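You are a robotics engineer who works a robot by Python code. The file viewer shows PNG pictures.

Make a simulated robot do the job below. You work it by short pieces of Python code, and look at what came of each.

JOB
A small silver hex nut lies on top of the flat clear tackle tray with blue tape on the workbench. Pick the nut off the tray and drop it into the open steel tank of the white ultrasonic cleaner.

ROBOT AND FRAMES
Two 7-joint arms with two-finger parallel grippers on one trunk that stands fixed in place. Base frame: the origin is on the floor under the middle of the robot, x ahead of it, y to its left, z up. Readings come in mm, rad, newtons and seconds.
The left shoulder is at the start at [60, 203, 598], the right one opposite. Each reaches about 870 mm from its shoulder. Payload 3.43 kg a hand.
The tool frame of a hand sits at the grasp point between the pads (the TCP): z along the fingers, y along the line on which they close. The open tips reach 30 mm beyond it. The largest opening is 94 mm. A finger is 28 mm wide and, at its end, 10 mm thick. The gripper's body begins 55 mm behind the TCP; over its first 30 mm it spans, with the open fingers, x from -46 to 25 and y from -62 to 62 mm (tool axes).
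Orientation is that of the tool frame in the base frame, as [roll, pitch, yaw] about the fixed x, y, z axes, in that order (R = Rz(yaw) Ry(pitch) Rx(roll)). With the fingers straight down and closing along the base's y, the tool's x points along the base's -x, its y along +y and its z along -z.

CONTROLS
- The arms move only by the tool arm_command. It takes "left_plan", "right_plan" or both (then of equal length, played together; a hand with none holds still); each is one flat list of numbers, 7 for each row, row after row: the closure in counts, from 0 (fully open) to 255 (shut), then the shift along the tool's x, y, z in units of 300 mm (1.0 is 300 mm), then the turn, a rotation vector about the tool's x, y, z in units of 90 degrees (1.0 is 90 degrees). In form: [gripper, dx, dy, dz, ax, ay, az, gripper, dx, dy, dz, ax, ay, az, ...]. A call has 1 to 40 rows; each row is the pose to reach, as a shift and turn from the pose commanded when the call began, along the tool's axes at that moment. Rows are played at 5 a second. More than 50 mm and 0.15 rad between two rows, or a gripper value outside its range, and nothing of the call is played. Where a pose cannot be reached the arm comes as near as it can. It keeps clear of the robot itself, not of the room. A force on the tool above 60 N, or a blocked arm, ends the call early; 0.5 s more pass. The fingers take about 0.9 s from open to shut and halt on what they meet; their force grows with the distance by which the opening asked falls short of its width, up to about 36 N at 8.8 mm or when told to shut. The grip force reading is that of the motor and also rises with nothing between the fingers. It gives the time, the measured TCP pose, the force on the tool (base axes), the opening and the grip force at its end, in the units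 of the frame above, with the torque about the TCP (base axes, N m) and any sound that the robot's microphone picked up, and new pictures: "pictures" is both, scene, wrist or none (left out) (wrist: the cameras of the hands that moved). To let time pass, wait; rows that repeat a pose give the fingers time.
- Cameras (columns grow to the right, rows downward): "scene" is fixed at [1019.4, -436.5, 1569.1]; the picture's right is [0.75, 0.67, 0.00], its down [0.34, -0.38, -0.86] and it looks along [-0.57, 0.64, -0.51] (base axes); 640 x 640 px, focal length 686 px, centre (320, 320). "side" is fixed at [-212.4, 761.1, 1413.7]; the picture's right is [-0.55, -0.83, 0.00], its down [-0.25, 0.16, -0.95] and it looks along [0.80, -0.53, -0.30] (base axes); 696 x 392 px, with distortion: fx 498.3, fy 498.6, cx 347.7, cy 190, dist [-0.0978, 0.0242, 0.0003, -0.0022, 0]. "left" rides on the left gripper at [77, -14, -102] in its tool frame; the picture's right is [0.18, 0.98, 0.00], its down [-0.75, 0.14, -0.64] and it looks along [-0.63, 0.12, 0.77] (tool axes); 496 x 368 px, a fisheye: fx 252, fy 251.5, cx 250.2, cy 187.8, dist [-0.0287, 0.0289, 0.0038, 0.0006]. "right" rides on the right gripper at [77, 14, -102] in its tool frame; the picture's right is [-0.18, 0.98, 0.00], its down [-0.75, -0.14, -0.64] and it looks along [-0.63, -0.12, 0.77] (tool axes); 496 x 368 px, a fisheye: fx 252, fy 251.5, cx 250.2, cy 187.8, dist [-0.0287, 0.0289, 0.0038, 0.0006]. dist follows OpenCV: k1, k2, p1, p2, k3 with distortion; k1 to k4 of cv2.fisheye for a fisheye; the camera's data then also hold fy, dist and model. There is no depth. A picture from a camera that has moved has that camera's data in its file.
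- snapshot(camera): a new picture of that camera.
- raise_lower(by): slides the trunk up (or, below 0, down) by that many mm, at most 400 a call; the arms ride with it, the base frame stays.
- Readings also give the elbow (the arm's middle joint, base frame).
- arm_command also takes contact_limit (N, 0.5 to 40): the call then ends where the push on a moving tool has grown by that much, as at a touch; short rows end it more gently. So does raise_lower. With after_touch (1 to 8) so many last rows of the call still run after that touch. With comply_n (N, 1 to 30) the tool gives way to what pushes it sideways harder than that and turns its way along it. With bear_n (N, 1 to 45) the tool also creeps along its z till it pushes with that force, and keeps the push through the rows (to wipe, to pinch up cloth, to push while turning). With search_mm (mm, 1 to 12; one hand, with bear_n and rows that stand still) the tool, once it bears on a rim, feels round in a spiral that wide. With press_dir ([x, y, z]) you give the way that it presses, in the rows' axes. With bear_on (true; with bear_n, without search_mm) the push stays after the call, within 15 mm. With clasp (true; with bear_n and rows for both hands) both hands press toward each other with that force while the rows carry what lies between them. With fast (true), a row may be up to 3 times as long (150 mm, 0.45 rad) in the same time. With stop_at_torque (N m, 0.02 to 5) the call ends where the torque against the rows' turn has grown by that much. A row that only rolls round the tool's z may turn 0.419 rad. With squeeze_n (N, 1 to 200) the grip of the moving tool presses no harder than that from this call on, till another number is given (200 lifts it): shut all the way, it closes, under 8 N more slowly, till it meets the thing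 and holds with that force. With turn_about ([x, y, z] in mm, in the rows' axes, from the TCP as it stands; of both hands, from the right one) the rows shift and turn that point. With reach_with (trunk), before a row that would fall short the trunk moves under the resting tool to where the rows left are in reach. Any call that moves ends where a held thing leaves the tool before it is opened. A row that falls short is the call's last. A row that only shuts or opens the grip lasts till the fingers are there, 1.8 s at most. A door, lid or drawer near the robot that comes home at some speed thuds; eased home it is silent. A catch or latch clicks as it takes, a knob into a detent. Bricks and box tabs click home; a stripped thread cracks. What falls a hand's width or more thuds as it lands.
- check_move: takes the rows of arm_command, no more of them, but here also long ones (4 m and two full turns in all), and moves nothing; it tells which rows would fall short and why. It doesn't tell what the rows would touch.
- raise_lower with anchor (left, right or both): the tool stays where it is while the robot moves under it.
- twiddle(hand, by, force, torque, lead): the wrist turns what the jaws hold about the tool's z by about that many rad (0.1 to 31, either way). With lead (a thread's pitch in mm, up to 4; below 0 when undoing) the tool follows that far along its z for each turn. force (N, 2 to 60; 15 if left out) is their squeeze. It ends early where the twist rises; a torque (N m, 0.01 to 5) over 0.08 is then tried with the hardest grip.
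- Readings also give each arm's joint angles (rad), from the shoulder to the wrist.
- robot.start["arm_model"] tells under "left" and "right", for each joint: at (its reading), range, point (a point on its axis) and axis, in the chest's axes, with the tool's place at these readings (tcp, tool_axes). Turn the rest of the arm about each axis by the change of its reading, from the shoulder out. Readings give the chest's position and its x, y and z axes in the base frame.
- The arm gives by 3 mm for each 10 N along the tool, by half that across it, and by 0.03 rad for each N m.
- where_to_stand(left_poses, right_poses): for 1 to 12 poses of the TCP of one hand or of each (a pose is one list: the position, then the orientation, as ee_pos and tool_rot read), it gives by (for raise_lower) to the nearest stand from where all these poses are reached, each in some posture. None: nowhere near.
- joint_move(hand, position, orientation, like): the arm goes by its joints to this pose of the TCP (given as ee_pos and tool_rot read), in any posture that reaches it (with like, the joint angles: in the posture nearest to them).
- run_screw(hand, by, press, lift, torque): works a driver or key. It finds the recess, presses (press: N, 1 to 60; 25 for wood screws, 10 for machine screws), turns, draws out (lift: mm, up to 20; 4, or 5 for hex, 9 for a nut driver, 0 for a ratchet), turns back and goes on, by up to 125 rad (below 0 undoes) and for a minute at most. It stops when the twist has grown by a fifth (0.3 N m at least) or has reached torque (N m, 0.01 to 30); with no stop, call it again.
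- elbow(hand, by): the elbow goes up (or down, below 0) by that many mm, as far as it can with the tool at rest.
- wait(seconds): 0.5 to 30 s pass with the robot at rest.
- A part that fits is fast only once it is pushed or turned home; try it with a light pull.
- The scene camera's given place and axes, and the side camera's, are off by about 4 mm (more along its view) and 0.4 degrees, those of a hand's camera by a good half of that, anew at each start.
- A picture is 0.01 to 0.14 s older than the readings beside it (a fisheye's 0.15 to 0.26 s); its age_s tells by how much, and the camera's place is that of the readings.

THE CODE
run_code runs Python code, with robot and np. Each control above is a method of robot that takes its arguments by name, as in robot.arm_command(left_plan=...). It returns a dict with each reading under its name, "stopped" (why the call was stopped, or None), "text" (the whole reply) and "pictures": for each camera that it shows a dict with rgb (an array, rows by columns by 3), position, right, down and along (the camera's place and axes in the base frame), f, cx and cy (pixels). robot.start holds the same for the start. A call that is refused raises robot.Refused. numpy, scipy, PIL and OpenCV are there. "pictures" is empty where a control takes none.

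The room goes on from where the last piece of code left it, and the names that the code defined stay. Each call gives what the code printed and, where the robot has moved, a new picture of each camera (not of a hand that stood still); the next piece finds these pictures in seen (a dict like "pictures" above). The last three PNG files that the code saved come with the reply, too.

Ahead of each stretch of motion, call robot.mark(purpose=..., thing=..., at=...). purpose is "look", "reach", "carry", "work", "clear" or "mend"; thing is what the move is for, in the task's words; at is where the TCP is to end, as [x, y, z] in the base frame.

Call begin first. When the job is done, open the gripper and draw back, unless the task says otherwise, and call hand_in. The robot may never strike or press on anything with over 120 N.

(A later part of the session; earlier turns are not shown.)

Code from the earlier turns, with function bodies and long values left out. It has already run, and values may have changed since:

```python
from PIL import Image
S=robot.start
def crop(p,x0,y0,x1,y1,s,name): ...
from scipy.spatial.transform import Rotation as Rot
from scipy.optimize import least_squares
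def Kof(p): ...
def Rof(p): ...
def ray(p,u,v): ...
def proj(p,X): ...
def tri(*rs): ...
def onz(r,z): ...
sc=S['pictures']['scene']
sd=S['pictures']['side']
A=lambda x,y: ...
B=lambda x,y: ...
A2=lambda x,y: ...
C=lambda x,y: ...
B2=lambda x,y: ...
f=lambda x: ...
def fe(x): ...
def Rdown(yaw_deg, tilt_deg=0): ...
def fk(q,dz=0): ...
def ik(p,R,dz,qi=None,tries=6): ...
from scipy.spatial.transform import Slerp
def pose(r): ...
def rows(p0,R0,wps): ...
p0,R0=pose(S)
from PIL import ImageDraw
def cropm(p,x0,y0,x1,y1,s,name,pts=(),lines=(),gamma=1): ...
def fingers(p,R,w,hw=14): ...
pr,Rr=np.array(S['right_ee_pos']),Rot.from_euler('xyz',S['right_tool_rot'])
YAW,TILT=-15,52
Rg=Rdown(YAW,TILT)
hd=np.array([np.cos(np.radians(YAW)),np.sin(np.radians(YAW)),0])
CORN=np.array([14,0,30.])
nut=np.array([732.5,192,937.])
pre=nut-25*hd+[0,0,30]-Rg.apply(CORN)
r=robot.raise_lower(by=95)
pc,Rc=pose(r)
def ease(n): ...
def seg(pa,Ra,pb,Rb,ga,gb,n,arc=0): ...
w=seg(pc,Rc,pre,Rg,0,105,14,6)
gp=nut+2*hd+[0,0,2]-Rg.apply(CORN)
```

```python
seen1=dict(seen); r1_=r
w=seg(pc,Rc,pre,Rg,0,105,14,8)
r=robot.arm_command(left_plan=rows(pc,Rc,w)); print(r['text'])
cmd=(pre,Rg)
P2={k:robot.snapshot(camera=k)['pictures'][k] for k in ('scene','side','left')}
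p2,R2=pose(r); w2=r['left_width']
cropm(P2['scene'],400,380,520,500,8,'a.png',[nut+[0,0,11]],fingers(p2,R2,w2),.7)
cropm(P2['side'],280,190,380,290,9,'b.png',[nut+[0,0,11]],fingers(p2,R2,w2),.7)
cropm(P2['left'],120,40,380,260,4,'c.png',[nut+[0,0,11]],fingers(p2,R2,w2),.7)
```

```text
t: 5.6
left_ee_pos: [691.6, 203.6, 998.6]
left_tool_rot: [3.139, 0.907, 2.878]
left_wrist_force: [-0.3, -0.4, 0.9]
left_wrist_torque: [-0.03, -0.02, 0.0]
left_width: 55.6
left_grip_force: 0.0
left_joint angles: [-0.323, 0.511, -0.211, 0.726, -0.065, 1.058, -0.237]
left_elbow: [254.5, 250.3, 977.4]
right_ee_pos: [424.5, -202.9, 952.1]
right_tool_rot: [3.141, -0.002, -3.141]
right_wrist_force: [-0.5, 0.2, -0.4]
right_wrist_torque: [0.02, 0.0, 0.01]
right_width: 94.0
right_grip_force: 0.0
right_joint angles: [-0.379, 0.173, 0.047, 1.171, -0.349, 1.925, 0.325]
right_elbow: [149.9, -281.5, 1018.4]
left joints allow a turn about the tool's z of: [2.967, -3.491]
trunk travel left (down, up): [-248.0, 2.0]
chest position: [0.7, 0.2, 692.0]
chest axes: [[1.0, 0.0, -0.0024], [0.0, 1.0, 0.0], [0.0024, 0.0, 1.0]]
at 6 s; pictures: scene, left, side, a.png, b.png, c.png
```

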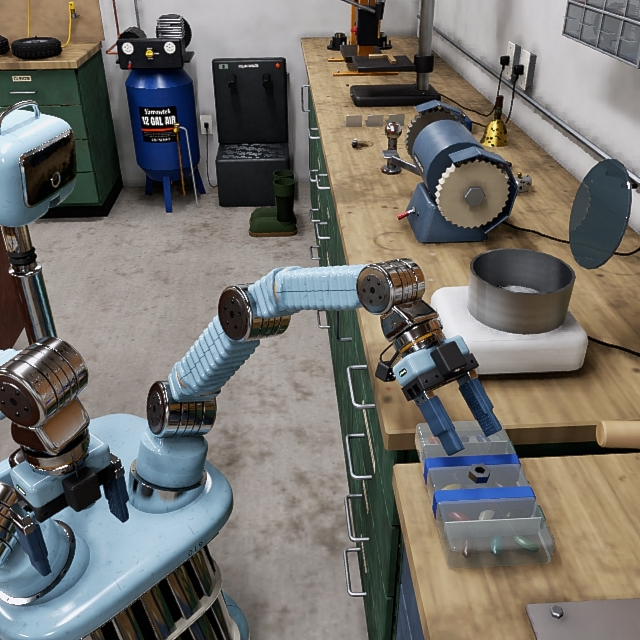

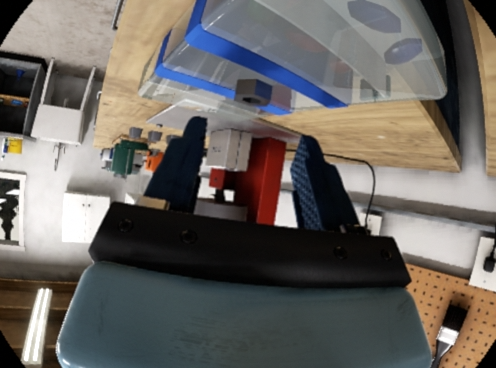

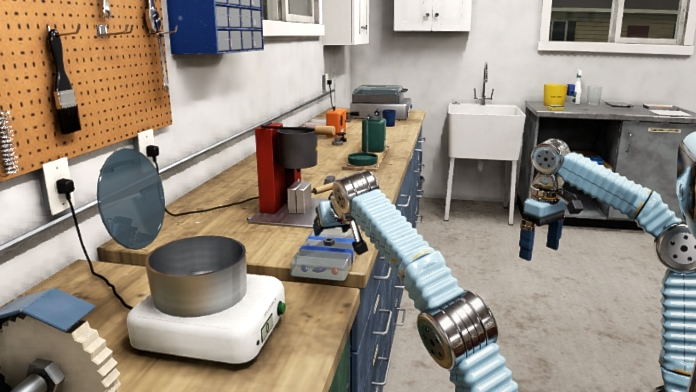

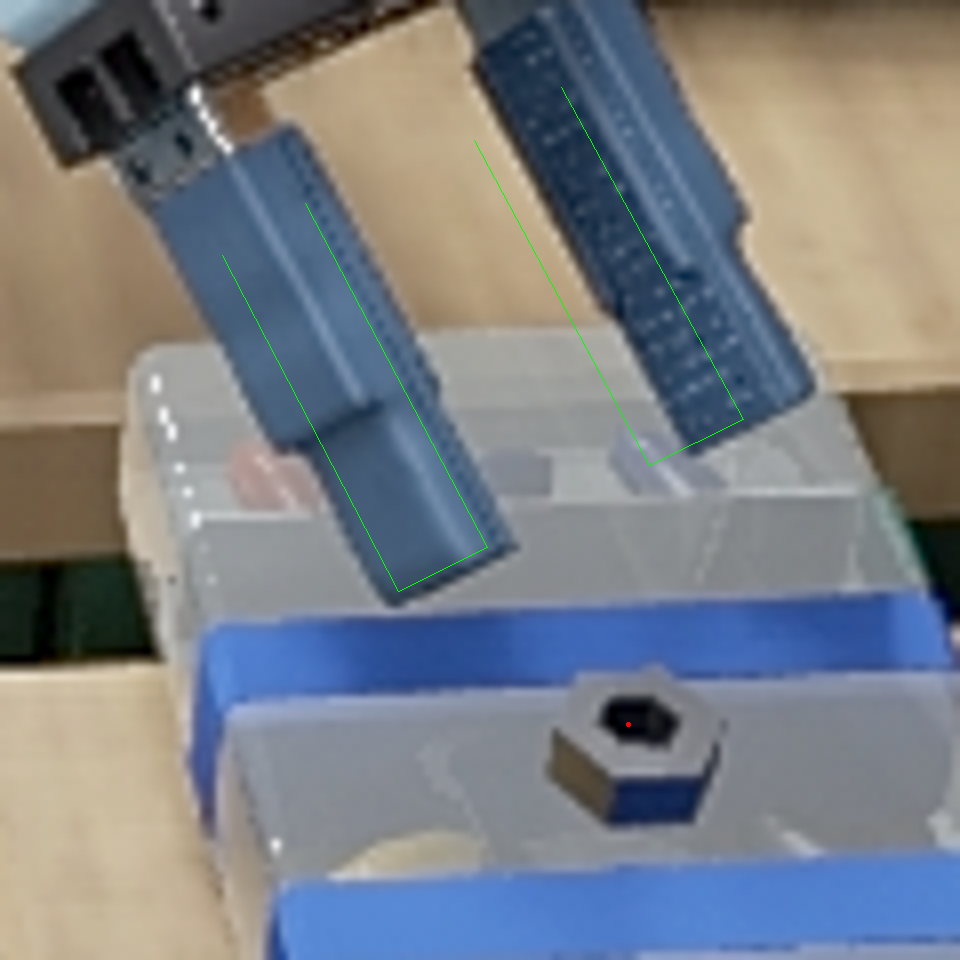

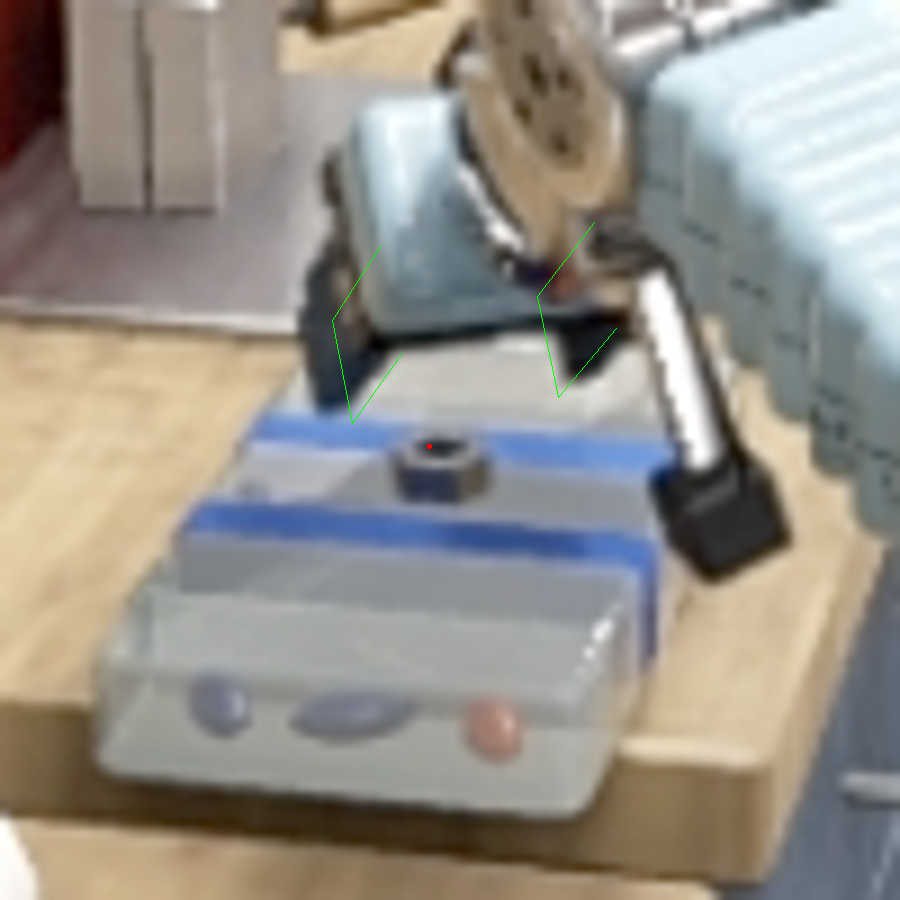

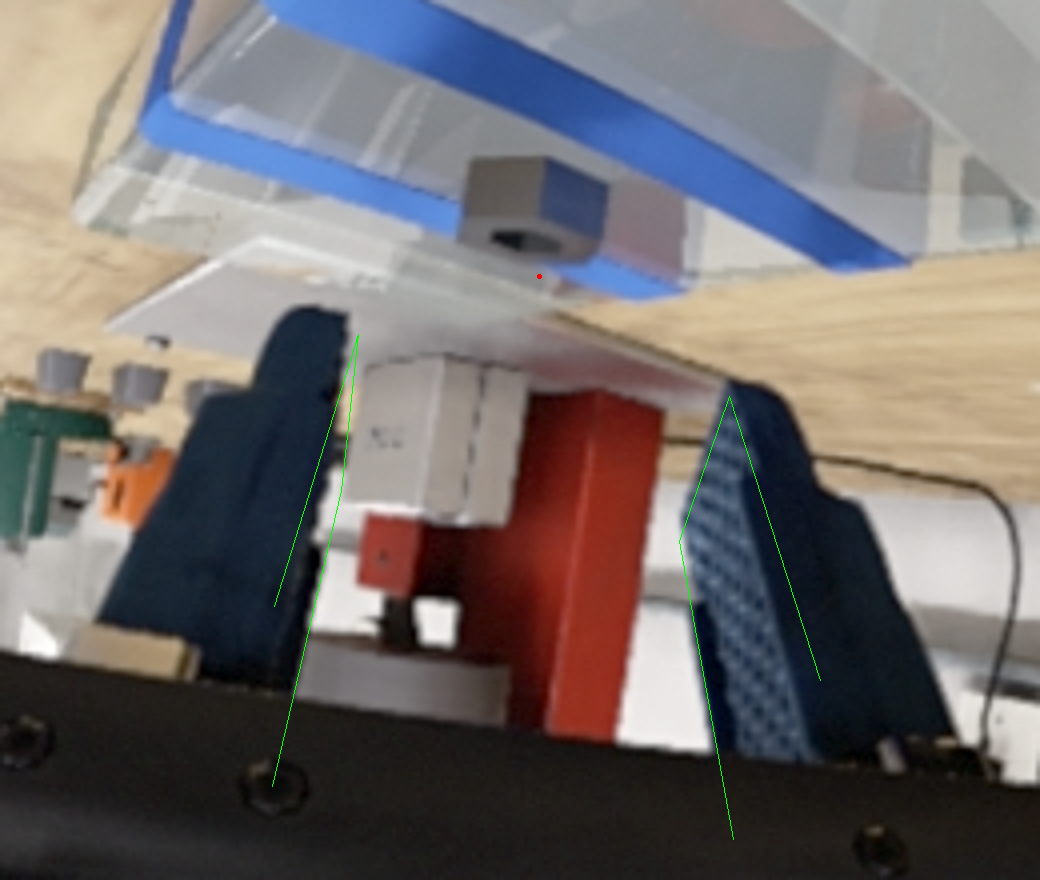

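```python
Ua=lambda x,y:np.array([400+x/8-.5,380+y/8-.5]);Ub=lambda x,y:np.array([280+x/9-.5,190+y/9-.5]);Uc=lambda x,y:np.array([120+x/4-.5,40+y/4-.5])
for hw in (14,12.5,11.5):
    F=lambda sx,sy:p2+R2.apply([sx*hw,sy*w2/2,30])
    oa=np.array([Ua(517,546)-proj(P2['scene'],F(-1,-1))[0],Ua(686,455)-proj(P2['scene'],F(1,1))[0],Ua(767,419)-proj(P2['scene'],F(-1,1))[0]])
    ob=np.array([Ub(352,402)-proj(P2['side'],F(1,1))[0],Ub(570,380)-proj(P2['side'],F(1,-1))[0]])
    oc=np.array([Uc(347,313)-proj(P2['left'],F(1,-1))[0],Uc(727,380)-proj(P2['left'],F(1,1))[0],Uc(682,515)-proj(P2['left'],F(-1,1))[0]])
    print(hw,oa.ravel(),ob.ravel(),oc.ravel())
    ra=ray(P2['scene'],*(Ua(638,721)-oa.mean(0)));rb_=ray(P2['side'],*(Ub(441,449)-ob.mean(0)));rc=ray(P2['left'],*(Uc(527,239)-oc.mean(0)))
    print(' top',tri(ra,rb_,rc),tri(ra,rc))
    # vertex at -135 deg, bottom and top
    print(' vtx bottom',tri(ray(P2['scene'],*(Ua(548,777)-oa.mean(0))),ray(P2['left'],*(Uc(471,158)-oc.mean(0)))))
    print(' vtx top',tri(ray(P2['scene'],*(Ua(553,726)-oa.mean(0))),ray(P2['left'],*(Uc(463,216)-oc.mean(0)))))
    zt=tri(ra,rc)[0][2]
    print(' wrist top verts',[onz(ray(P2['left'],*(Uc(*q)-oc.mean(0))),zt) for q in ((463,216),(538,217),(602,241))])
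cropm(P2['left'],220,65,290,120,14,'c.png',gamma=.7)
cropm(P2['scene'],435,405,510,465,13,'a.png',gamma=.6)
```

```text
14 [ 3.65 -0.19  4.51 -1.31  2.99 -0.04] [-0.   -2.43  1.33 -1.99] [-2.84 -5.31 -0.54 -4.14  0.62 -6.68]
 top (array([728.67, 192.02, 944.94]), [0.6, 2.0, 1.9]) (array([729.33, 190.91, 946.42]), [0.4, 0.4])
 vtx bottom (array([720.02, 180.99, 935.44]), [0.3, 0.3])
 vtx top (array([719.59, 181.29, 946.21]), [0.1, 0.1])
 wrist top verts [array([718.75, 181.41, 946.42]), array([716.09, 194.32, 946.42]), array([725.4 , 204.  , 946.42])]
12.5 [ 4.26 -0.49  3.9  -1.01  3.63 -0.36] [ 0.11 -1.81  1.45 -1.38] [-2.58 -7.59  0.16 -6.25 -0.   -4.9 ]
 top (array([729.11, 191.67, 945.68]), [0.2, 1.6, 1.6]) (array([729.42, 190.63, 946.8 ]), [0.0, 0.0])
 vtx bottom (array([720.15, 180.7 , 935.82]), [0.0, 0.0])
 vtx top (array([719.7 , 181.01, 946.58]), [0.2, 0.2])
 wrist top verts [array([719.48, 181.25, 946.8 ]), array([716.76, 194.21, 946.8 ]), array([726.18, 203.92, 946.8 ])]
11.5 [ 4.67 -0.69  3.49 -0.81  4.05 -0.57] [ 0.19 -1.4   1.53 -0.98] [-2.41 -9.09  0.63 -7.64 -0.42 -3.7 ]
 top (array([729.4 , 191.44, 946.17]), [0.5, 1.5, 1.3]) (array([729.48, 190.44, 947.05]), [0.2, 0.2])
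 vtx bottom (array([720.23, 180.5 , 936.06]), [0.3, 0.3])
 vtx top (array([719.77, 180.82, 946.81]), [0.4, 0.4])
 wrist top verts [array([719.96, 181.14, 947.05]), array([717.2 , 194.14, 947.05]), array([726.7 , 203.87, 947.05])]
at 6 s; pictures: c.png, a.png
```

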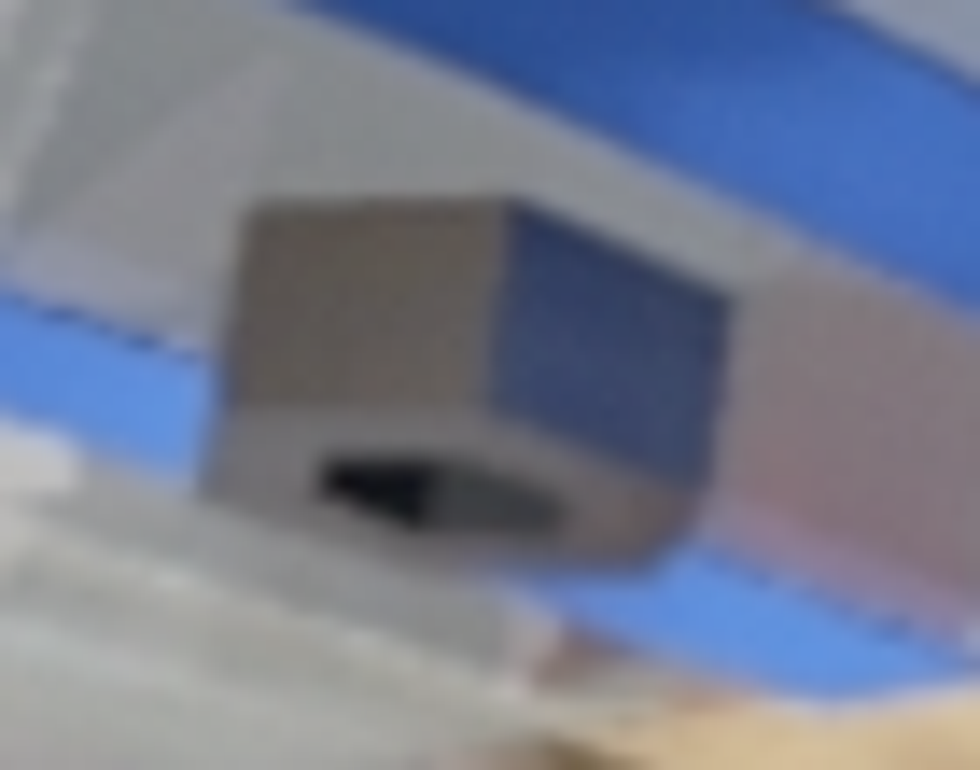

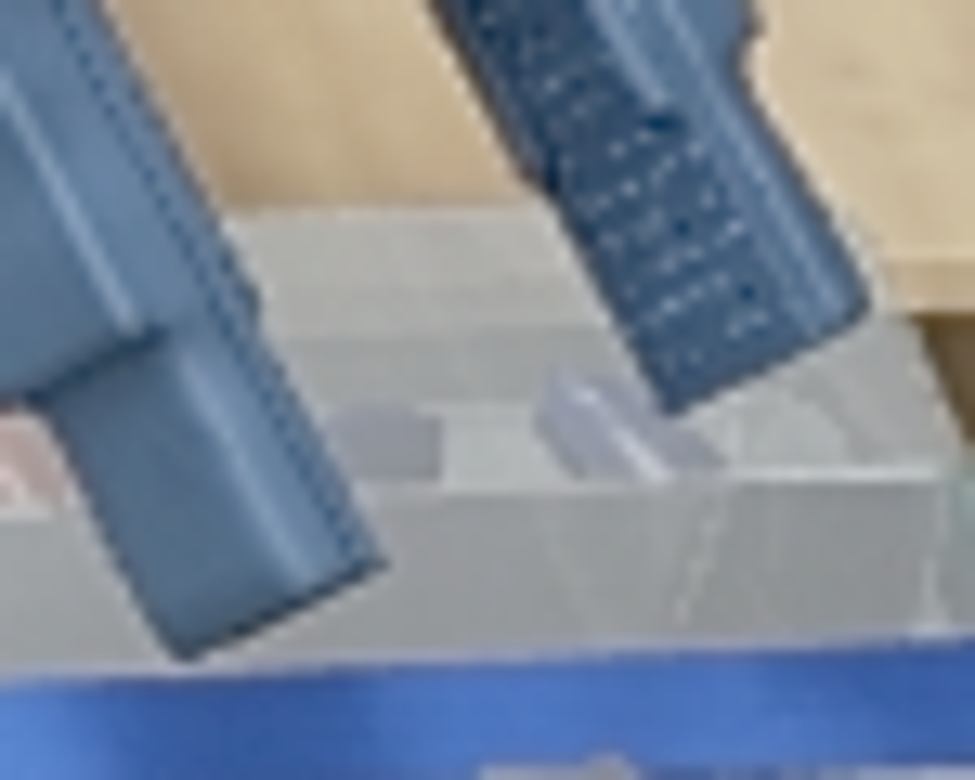

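```python
CORN=np.array([12.7,0,30.]); nut=np.array([729.4,190.7,935.8])
gp=nut+1.5*hd+[0,0,2.3]-R2.apply(CORN); print(gp,gp-p2)
robot.mark(purpose="reach",thing="small silver hex nut",at=[float(x) for x in gp])
d=gp-p2
w=[(105,p2+np.array([d[0]*a,d[1]*a,d[2]*b]),R2) for a,b in ((.2,.12),(.45,.3),(.7,.52),(.88,.72),(.97,.87),(1,.96),(1,1))]
r=robot.arm_command(left_plan=rows(p2,R2,w),contact_limit=4); print(r['text'])
P3={k:robot.snapshot(camera=k)['pictures'][k] for k in ('scene','side','left')}
p3,R3=pose(r); w3=r['left_width']; print(p3+R3.apply(CORN))
cropm(P3['scene'],430,420,530,520,9,'a.png',gamma=.7)
cropm(P3['left'],170,80,340,200,6,'c.png',gamma=.7)
```

```text
[715.57 194.35 966.59] [ 23.97  -9.25 -32.01]
t: 8.0
left_ee_pos: [715.0, 194.1, 963.9]
left_tool_rot: [3.139, 0.907, 2.878]
left_wrist_force: [-0.1, -1.0, -0.7]
left_wrist_torque: [0.04, -0.08, 0.02]
left_width: 55.6
left_grip_force: 0.1
left_joint angles: [-0.305, 0.55, -0.206, 0.777, -0.058, 0.969, -0.237]
left_elbow: [260.9, 244.7, 967.2]
right_ee_pos: [424.5, -203.0, 952.1]
right_tool_rot: [3.141, -0.002, -3.141]
right_wrist_force: [-0.2, 0.0, -0.1]
right_wrist_torque: [-0.02, -0.03, -0.02]
right_width: 94.0
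right_grip_force: 0.0
right_joint angles: [-0.379, 0.173, 0.047, 1.171, -0.349, 1.925, 0.325]
right_elbow: [149.9, -281.5, 1018.4]
left joints allow a turn about the tool's z of: [2.967, -3.491]
trunk travel left (down, up): [-248.0, 2.0]
chest position: [0.7, 0.2, 692.0]
chest axes: [[1.0, 0.0, -0.0025], [0.0, 1.0, 0.0], [0.0025, 0.0, 1.0]]
[730.28 190.06 935.41]
at 8 s; pictures: scene, left, side, a.png, c.png
```

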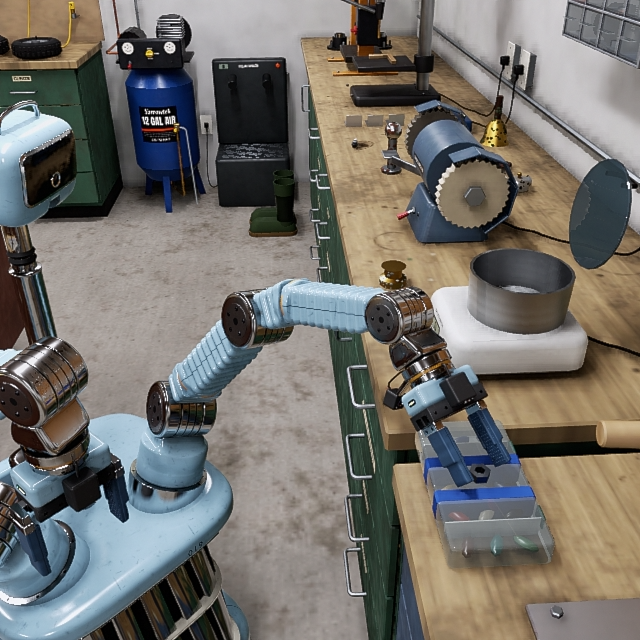

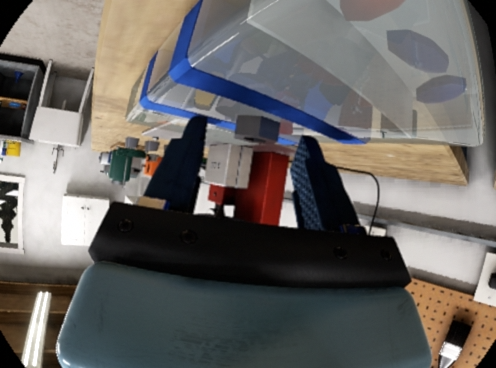

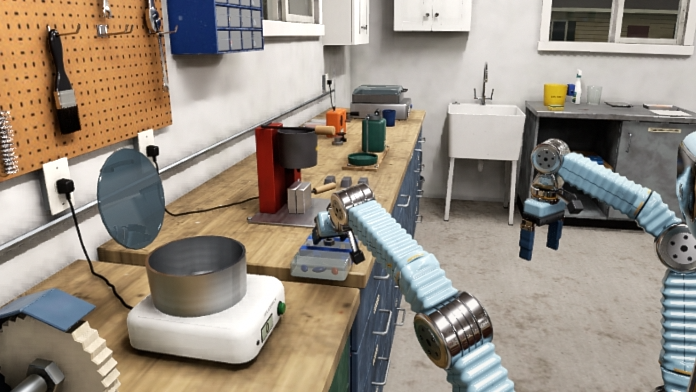

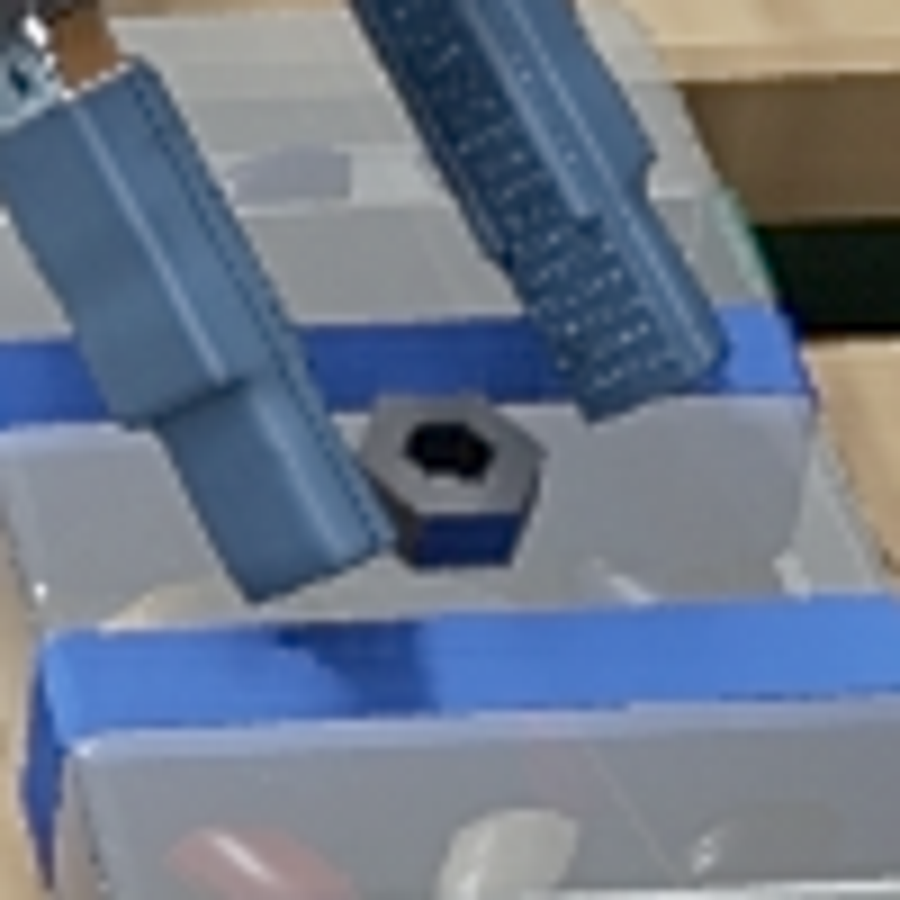

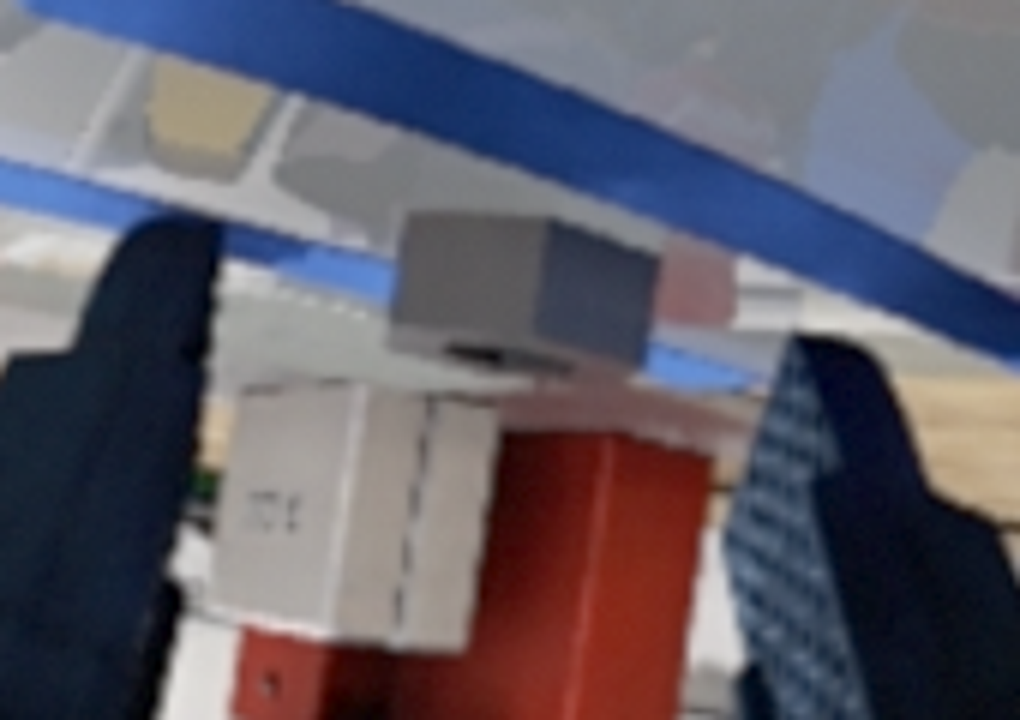

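```python
r=robot.arm_command(left_plan=[255,0,0,0,0,0,0],squeeze_n=22); print(r['text'])
P4={k:robot.snapshot(camera=k)['pictures'][k] for k in ('scene','side','left')}
p4,R4=pose(r)
cropm(P4['scene'],430,420,530,520,9,'a.png',gamma=.7)
cropm(P4['left'],170,80,340,200,6,'c.png',gamma=.7)
```

```text
t: 10.0
left_ee_pos: [714.7, 194.3, 964.3]
left_tool_rot: [-3.14, 0.906, 2.88]
left_wrist_force: [-0.9, -0.7, 1.4]
left_mean force: [0.03, -0.19, 0.3]
left_wrist_torque: [0.01, -0.06, 0.0]
left_width: 23.2
left_grip_force: 20.5
left_joint angles: [-0.304, 0.553, -0.206, 0.77, -0.056, 0.976, -0.237]
left_elbow: [260.2, 244.7, 970.5]
right_ee_pos: [424.4, -203.0, 952.1]
right_tool_rot: [3.141, -0.002, -3.141]
right_wrist_force: [0.6, -0.4, -0.4]
right_mean force: [0.19, -0.16, -0.16]
right_wrist_torque: [0.0, 0.02, 0.03]
right_width: 94.0
right_grip_force: 0.1
right_joint angles: [-0.379, 0.173, 0.047, 1.171, -0.349, 1.925, 0.325]
right_elbow: [149.9, -281.5, 1018.4]
left joints allow a turn about the tool's z of: [2.967, -3.491]
trunk travel left (down, up): [-248.0, 2.0]
chest position: [0.6, 0.1, 692.1]
chest axes: [[1.0, 0.0, -0.0023], [0.0, 1.0, 0.0001], [0.0023, -0.0001, 1.0]]
at 10 s; pictures: scene, left, side, a.png, c.png
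```

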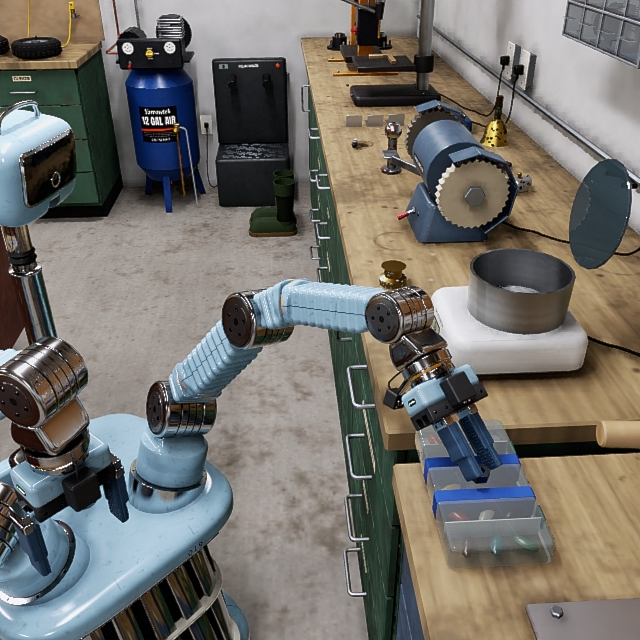

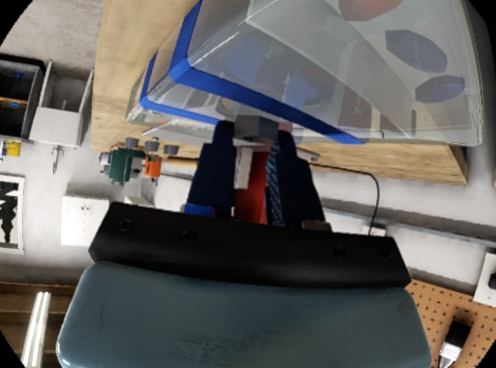

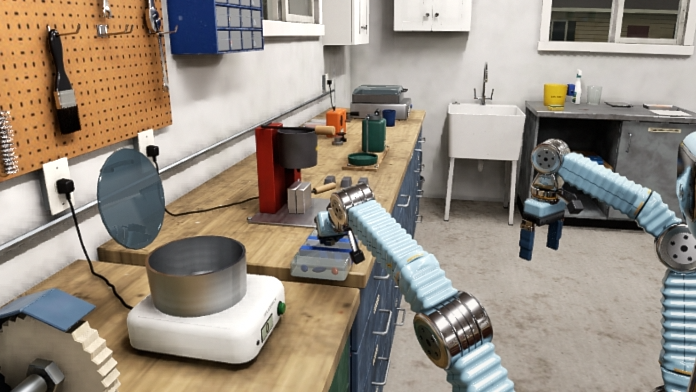

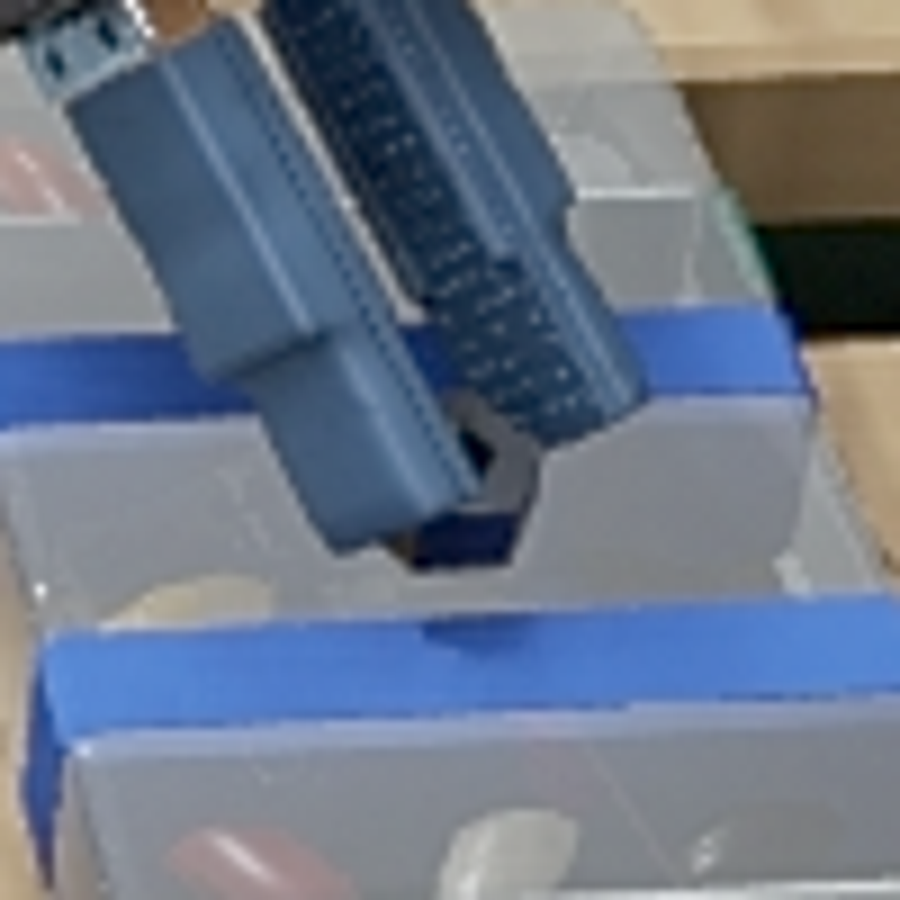

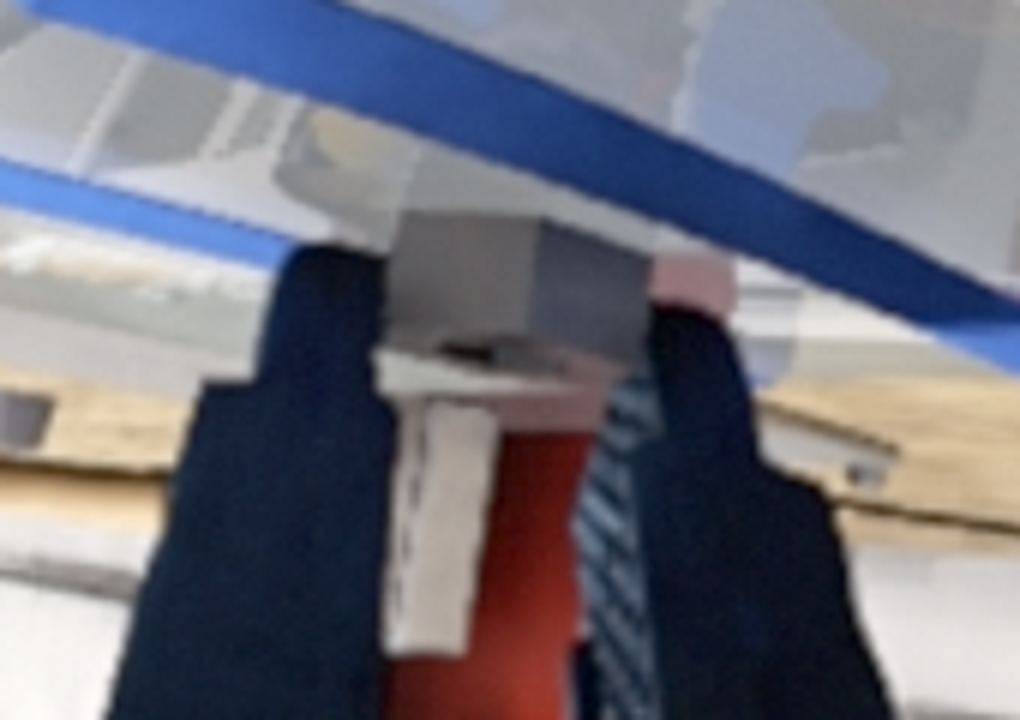

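```python
from scipy.interpolate import CubicSpline, PchipInterpolator
oa_=np.array([3.9,-.6]);ob_=np.array([.8,-1.6])
r1=[ray(sc,*(np.array(C(*q))-oa_)) for q in [(240,503),(300,449),(410,433),(540,452),(630,498),(661,548),(620,596),(510,619),(400,609),(290,566)]]
r2=[ray(sd,*(np.array(B2(*q))-ob_)) for q in [(180,258),(240,187),(350,146),(490,127),(610,142),(678,195),(630,268),(520,312),(380,333),(250,320)]]
o=least_squares(f,[587,548,1054,85]);print(o.x,o.fun); tank=o.x
NT=np.array([11.7,0,27.3]); n0=p4+R4.apply(NT); print(n0)
end=np.array([tank[0]-6,tank[1]-4,tank[2]-10])
# key: nut x,y,z,yaw,tilt
key=np.array([[*n0,-15,52],[n0[0]-3,n0[1]+3,n0[2]+30,-14.5,53.5],[712,240,1035,-6,61],[672,355,1080,12,68],[625,462,1086,26,68],[end[0]+8,end[1]-13,1072,33,66],[*end,34.5,63]])
s=np.r_[0,np.cumsum(np.linalg.norm(np.diff(key[:,:3],axis=0),axis=1))]; sp=PchipInterpolator(s,key)
wc=[]
for e in ease(22):
    k=sp(e*s[-1]); R=Rdown(k[3],k[4]); wc.append((255,k[:3]-R.apply(NT),R))
def dtank(X):
    X=np.atleast_2d(X); rr=np.abs(np.linalg.norm(X[:,:2]-tank[:2],axis=1)-(tank[3]-2.5))-2.5
    return np.hypot(np.maximum(rr,0),np.maximum(X[:,2]-tank[2],0)).min()
body=np.array([[25,y,z] for y in np.linspace(-62,62,15) for z in (-55,-70,-85,-100)])
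def fing(wd): return np.array([[14,s*y,z] for s in(1,-1) for y in (wd/2,wd/2+8,wd/2+16) for z in np.linspace(-55,30,12)])
q=np.array(r['left_joint angles'])
for g,p,R in wc:
    e,q=ik(p,R,94.5,q,1)
    print(p+R.apply(NT),'nut %.0f body %.0f fing %.0f cam %.0f'%(dtank(p+R.apply(NT))-15,dtank(p+R.apply(body)),dtank(p+R.apply(fing(24))),dtank(p+R.apply([84,-15,-110]))-20),round(e,1),q,fk(q,94.5)[2][3])
print(robot.check_move(left_plan=rows(p4,R4,wc))['text'])
```

```text
[ 583.77  547.64 1052.48   84.51] [ 0.81 -0.51  1.17  2.39  0.24  0.24 -0.19  1.06  1.67  0.14 -0.76 -1.12
 -1.58  0.04 -0.45 -0.76 -0.39 -1.24 -0.67 -0.1 ]
[728.47 190.57 938.25]
[728.24 190.61 941.2 ] nut 286 body 190 fing 240 cam 228 0.0 [-0.3   0.55 -0.2   0.77 -0.05  0.97 -0.24] [264.41 243.68 968.97]
[727.51 191.08 949.59] nut 285 body 190 fing 240 cam 227 0.0 [-0.3   0.56 -0.2   0.74 -0.05  0.99 -0.24] [266.47 242.31 967.64]
[726.19 192.63 962.39] nut 283 body 188 fing 238 cam 226 0.0 [-0.3   0.57 -0.2   0.68 -0.05  1.03 -0.24] [269.37 240.47 965.72]
[724.11 196.2  978.27] nut 279 body 184 fing 234 cam 224 0.0 [-0.3   0.58 -0.21  0.62 -0.05  1.05 -0.23] [271.29 239.08 964.43]
[721.14 205.75 997.57] nut 269 body 176 fing 225 cam 220 0.0 [-0.31  0.58 -0.22  0.58 -0.06  1.06 -0.21] [269.51 239.52 965.74]
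[ 717.12  221.41 1017.98] nut 253 body 165 fing 210 cam 212 0.0 [-0.32  0.55 -0.24  0.58 -0.08  1.04 -0.17] [263.22 242.01 970.09]
[ 711.9   240.33 1035.24] nut 233 body 153 fing 195 cam 203 0.0 [-0.33  0.52 -0.27  0.59 -0.11  1.01 -0.13] [253.8  245.81 976.16]
[ 704.89  262.35 1049.25] nut 210 body 140 fing 177 cam 192 0.0 [-0.35  0.48 -0.31  0.64 -0.15  0.97 -0.09] [241.43 250.81 983.4 ]
[ 695.84  289.35 1062.33] nut 182 body 121 fing 157 cam 178 0.0 [-0.37  0.43 -0.35  0.69 -0.2   0.92 -0.03] [227.27 256.56 990.74]
[ 685.33  319.28 1072.91] nut 152 body 101 fing 133 cam 162 0.0 [-0.39  0.39 -0.4   0.73 -0.26  0.88  0.03] [214.53 262.12 996.45]
[ 674.1   349.56 1079.37] nut 121 body 82 fing 107 cam 146 0.0 [-0.4   0.36 -0.44  0.75 -0.31  0.87  0.08] [205.45 267.11 999.86]
[ 662.5   378.86 1082.16] nut 91 body 67 fing 79 cam 130 0.0 [-0.4   0.34 -0.48  0.76 -0.35  0.87  0.12] [ 199.83  271.74 1001.43]
[ 650.16  408.12 1084.25] nut 62 body 57 fing 51 cam 114 0.0 [-0.39  0.32 -0.51  0.76 -0.38  0.88  0.15] [ 194.85  276.63 1002.48]
[ 637.46  436.27 1085.56] nut 36 body 53 fing 32 cam 100 0.0 [-0.38  0.3  -0.54  0.76 -0.4   0.89  0.17] [ 190.17  281.76 1003.18]
[ 624.85  462.29 1086.  ] nut 20 body 52 fing 30 cam 87 0.0 [-0.36  0.29 -0.57  0.77 -0.42  0.89  0.19] [ 185.4   287.03 1003.73]
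[ 611.17  487.63 1084.23] nut 20 body 51 fing 29 cam 76 0.0 [-0.34  0.26 -0.59  0.78 -0.42  0.89  0.19] [ 179.53  292.95 1004.35]
[ 598.08  510.14 1079.95] nut 33 body 47 fing 27 cam 67 0.0 [-0.32  0.25 -0.6   0.79 -0.43  0.89  0.19] [ 173.92  298.52 1004.75]
[ 588.53  526.06 1074.47] nut 46 body 43 fing 36 cam 62 0.0 [-0.3   0.23 -0.61  0.81 -0.42  0.89  0.19] [ 169.98  302.45 1004.91]
[ 583.08  535.09 1066.91] nut 53 body 37 fing 35 cam 60 0.0 [-0.3   0.22 -0.62  0.83 -0.43  0.89  0.2 ] [ 166.74  304.77 1005.27]
[ 579.9   540.29 1054.68] nut 56 body 26 fing 28 cam 59 0.0 [-0.3   0.21 -0.63  0.87 -0.44  0.88  0.21] [ 162.26  306.6  1006.14]
[ 578.26  542.88 1045.63] nut 57 body 18 fing 21 cam 59 0.0 [-0.3   0.2  -0.63  0.9  -0.45  0.88  0.22] [ 159.44  307.69 1006.67]
[ 577.77  543.64 1042.48] nut 57 body 16 fing 19 cam 59 0.0 [-0.3   0.2  -0.63  0.91 -0.45  0.87  0.22] [ 158.55  308.04 1006.83]
every row is in reach
at 10 s; pictures: scene, side
```

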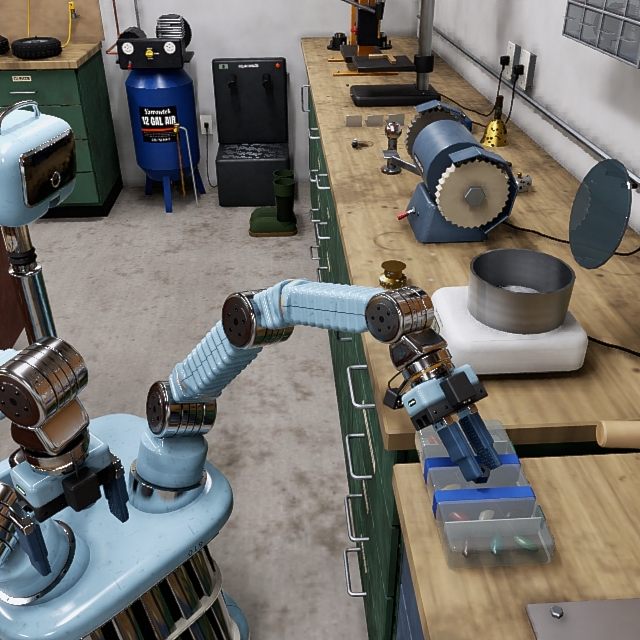

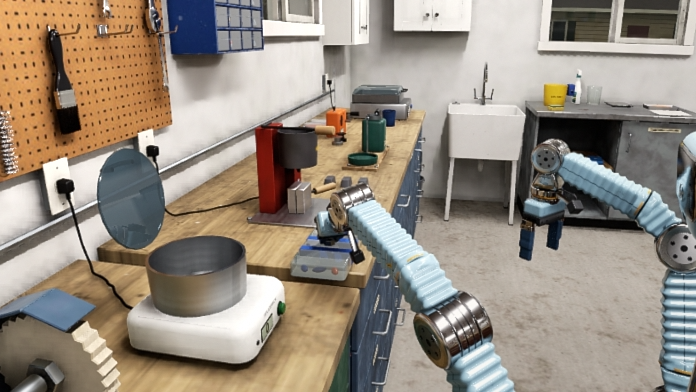

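```python
end=np.array([tank[0]-12,tank[1]+20,tank[2]-11])
key=np.array([[*n0,-15,52],[n0[0]-3,n0[1]+3,n0[2]+30,-14.5,54],[711,240,1035,-6,62],[670,358,1080,12,69],[620,472,1086,27,69],[end[0]+8,end[1]-14,1072,34.5,67],[*end,36,64]])
s=np.r_[0,np.cumsum(np.linalg.norm(np.diff(key[:,:3],axis=0),axis=1))]; sp=PchipInterpolator(s,key)
wc=[]
for e in ease(22):
    k=sp(e*s[-1]); R=Rdown(k[3],k[4]); wc.append((255,k[:3]-R.apply(NT),R))
cl=np.array([[dtank(p+R.apply(NT))-15,dtank(p+R.apply(body)),dtank(p+R.apply(fing(24))),dtank(p+R.apply([84,-15,-110]))-20] for g,p,R in wc]).min(0)
ck=robot.check_move(left_plan=rows(p4,R4,wc))['text']; print(cl,ck)
if cl.min()>12 and 'every row' in ck:
    robot.mark(purpose="carry",thing="small silver hex nut to the open steel tank of the ultrasonic cleaner",at=[float(x) for x in wc[-1][1]])
    r=robot.arm_command(left_plan=rows(p4,R4,wc)); print(r['text'])
    P5={k:robot.snapshot(camera=k)['pictures'][k] for k in ('scene','side','left')}
    p5,R5=pose(r); print(p5+R5.apply(NT))
    cropm(P5['scene'],420,190,620,380,5,'a.png',gamma=.7)
    cropm(P5['side'],120,190,320,370,5,'b.png',gamma=.7)
```

```text
[18.6  13.12 14.37 48.76] every row is in reach
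t: 12.0
left_ee_pos: [695.0, 236.2, 1052.9]
left_tool_rot: [3.139, 1.067, 3.02]
left_wrist_force: [-0.3, -0.7, -0.2]
left_wrist_torque: [0.02, -0.01, 0.01]
left_width: 0.1
left_grip_force: 0.6
left_joint angles: [-0.335, 0.506, -0.26, 0.628, -0.115, 0.984, -0.138]
left_elbow: [249.2, 246.2, 978.0]
right_ee_pos: [424.5, -202.9, 952.1]
right_tool_rot: [3.141, -0.002, -3.141]
right_wrist_force: [0.7, 0.3, -0.3]
right_wrist_torque: [-0.02, -0.02, 0.01]
right_width: 94.0
right_grip_force: 0.1
right_joint angles: [-0.379, 0.175, 0.047, 1.171, -0.349, 1.925, 0.325]
right_elbow: [149.9, -281.5, 1018.4]
left joints allow a turn about the tool's z of: [2.967, -3.316]
trunk travel left (down, up): [-248.0, 2.0]
chest position: [0.6, 0.2, 692.0]
chest axes: [[1.0, 0.0, -0.0023], [0.0, 1.0, 0.0], [0.0023, 0.0, 1.0]]
stopped in row 7 (left hand): the held thing left the tool; the commanded pose is now the measured one
[ 713.13  234.06 1029.47]
at 12 s; pictures: scene, left, side, a.png, b.png
```

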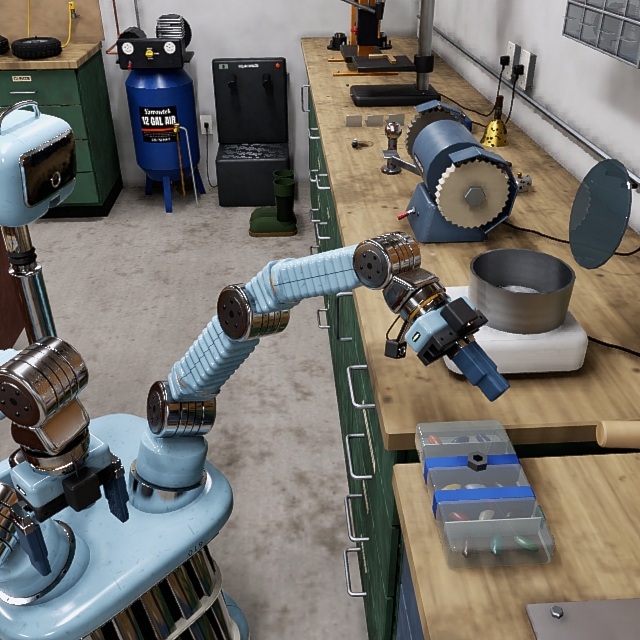

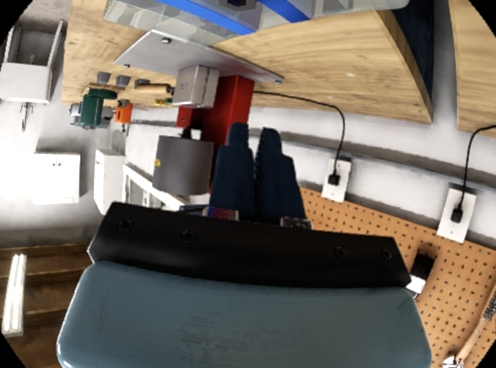

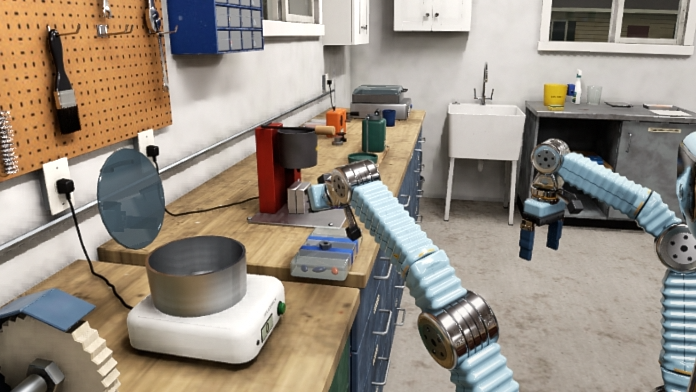

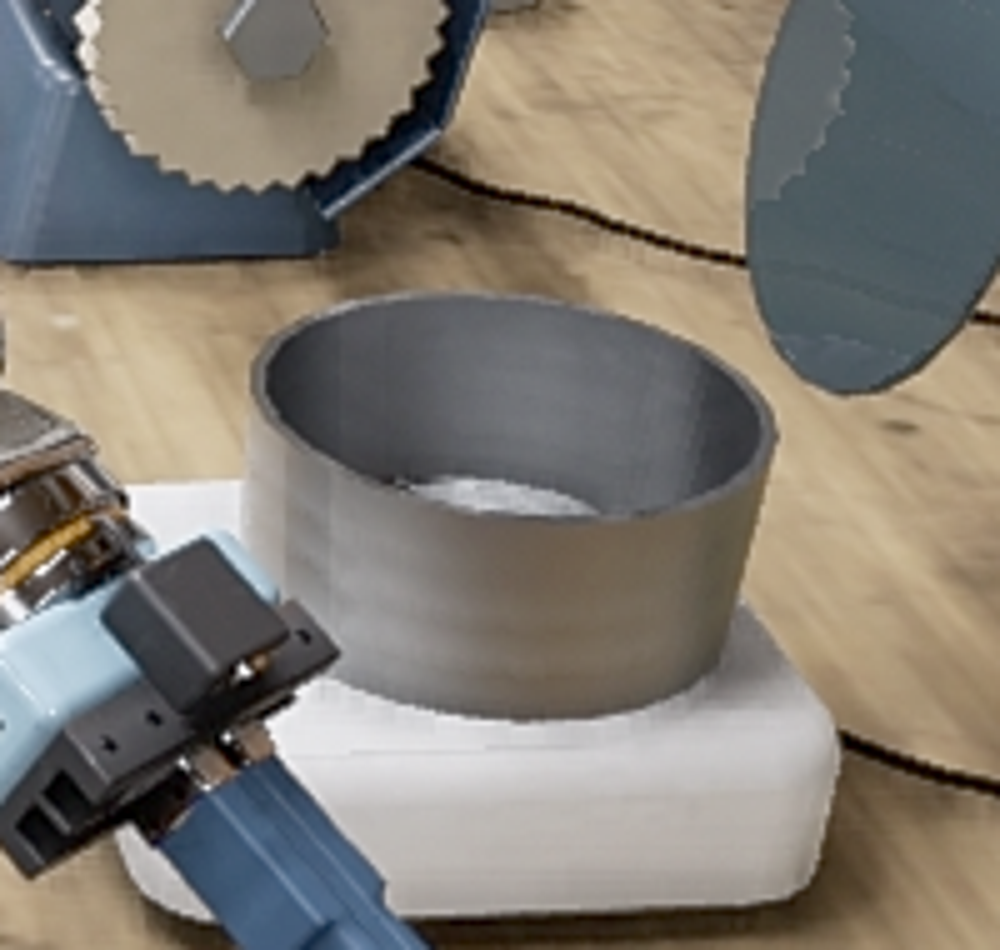

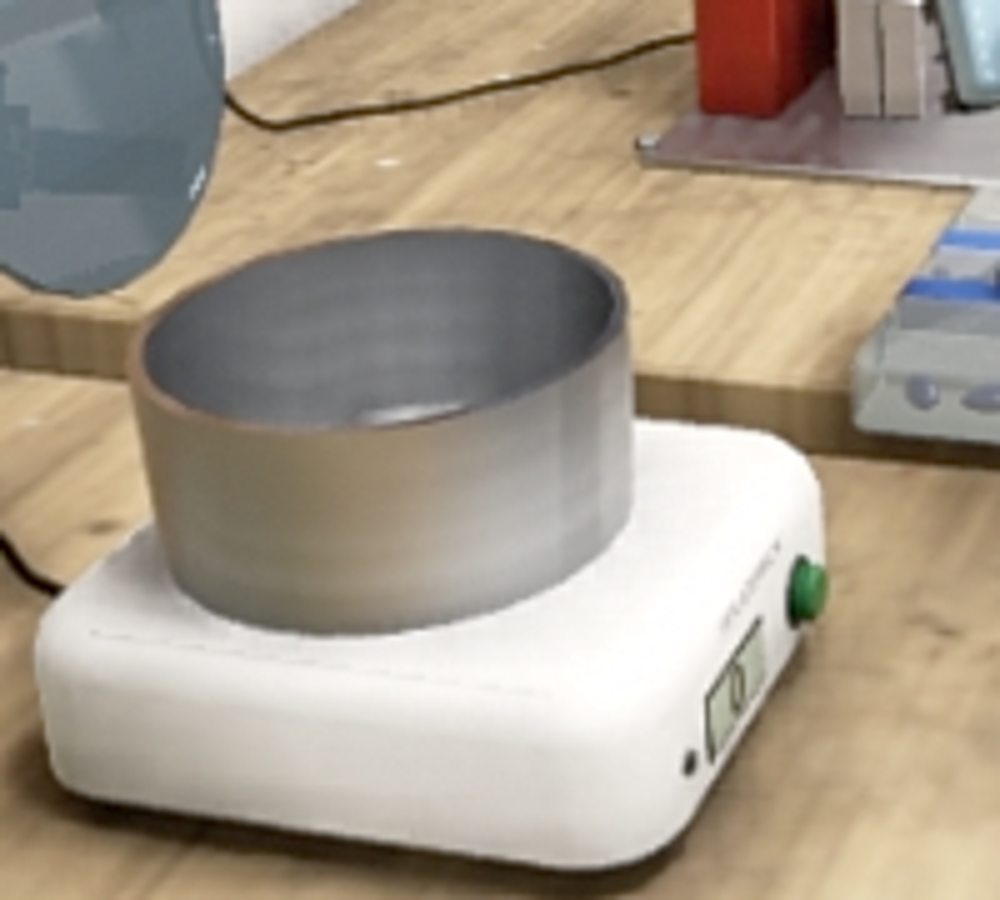

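```python
def avg(cam,n=6):
    ps=[robot.snapshot(camera=cam)['pictures'][cam] for i in range(n)]
    p=dict(ps[0]); p['rgb']=np.mean([x['rgb'] for x in ps],0).astype(np.uint8); return p
P5={k:avg(k) for k in ('scene','side','left')}
cropm(P5['scene'],457,442,497,482,22,'a.png',gamma=.6)
cropm(P5['side'],305,225,345,265,22,'b.png',gamma=.6)
cropm(P5['left'],170,0,340,200,5,'c.png',gamma=.6)
```

```text
at 12 s; pictures: a.png, b.png, c.png
```

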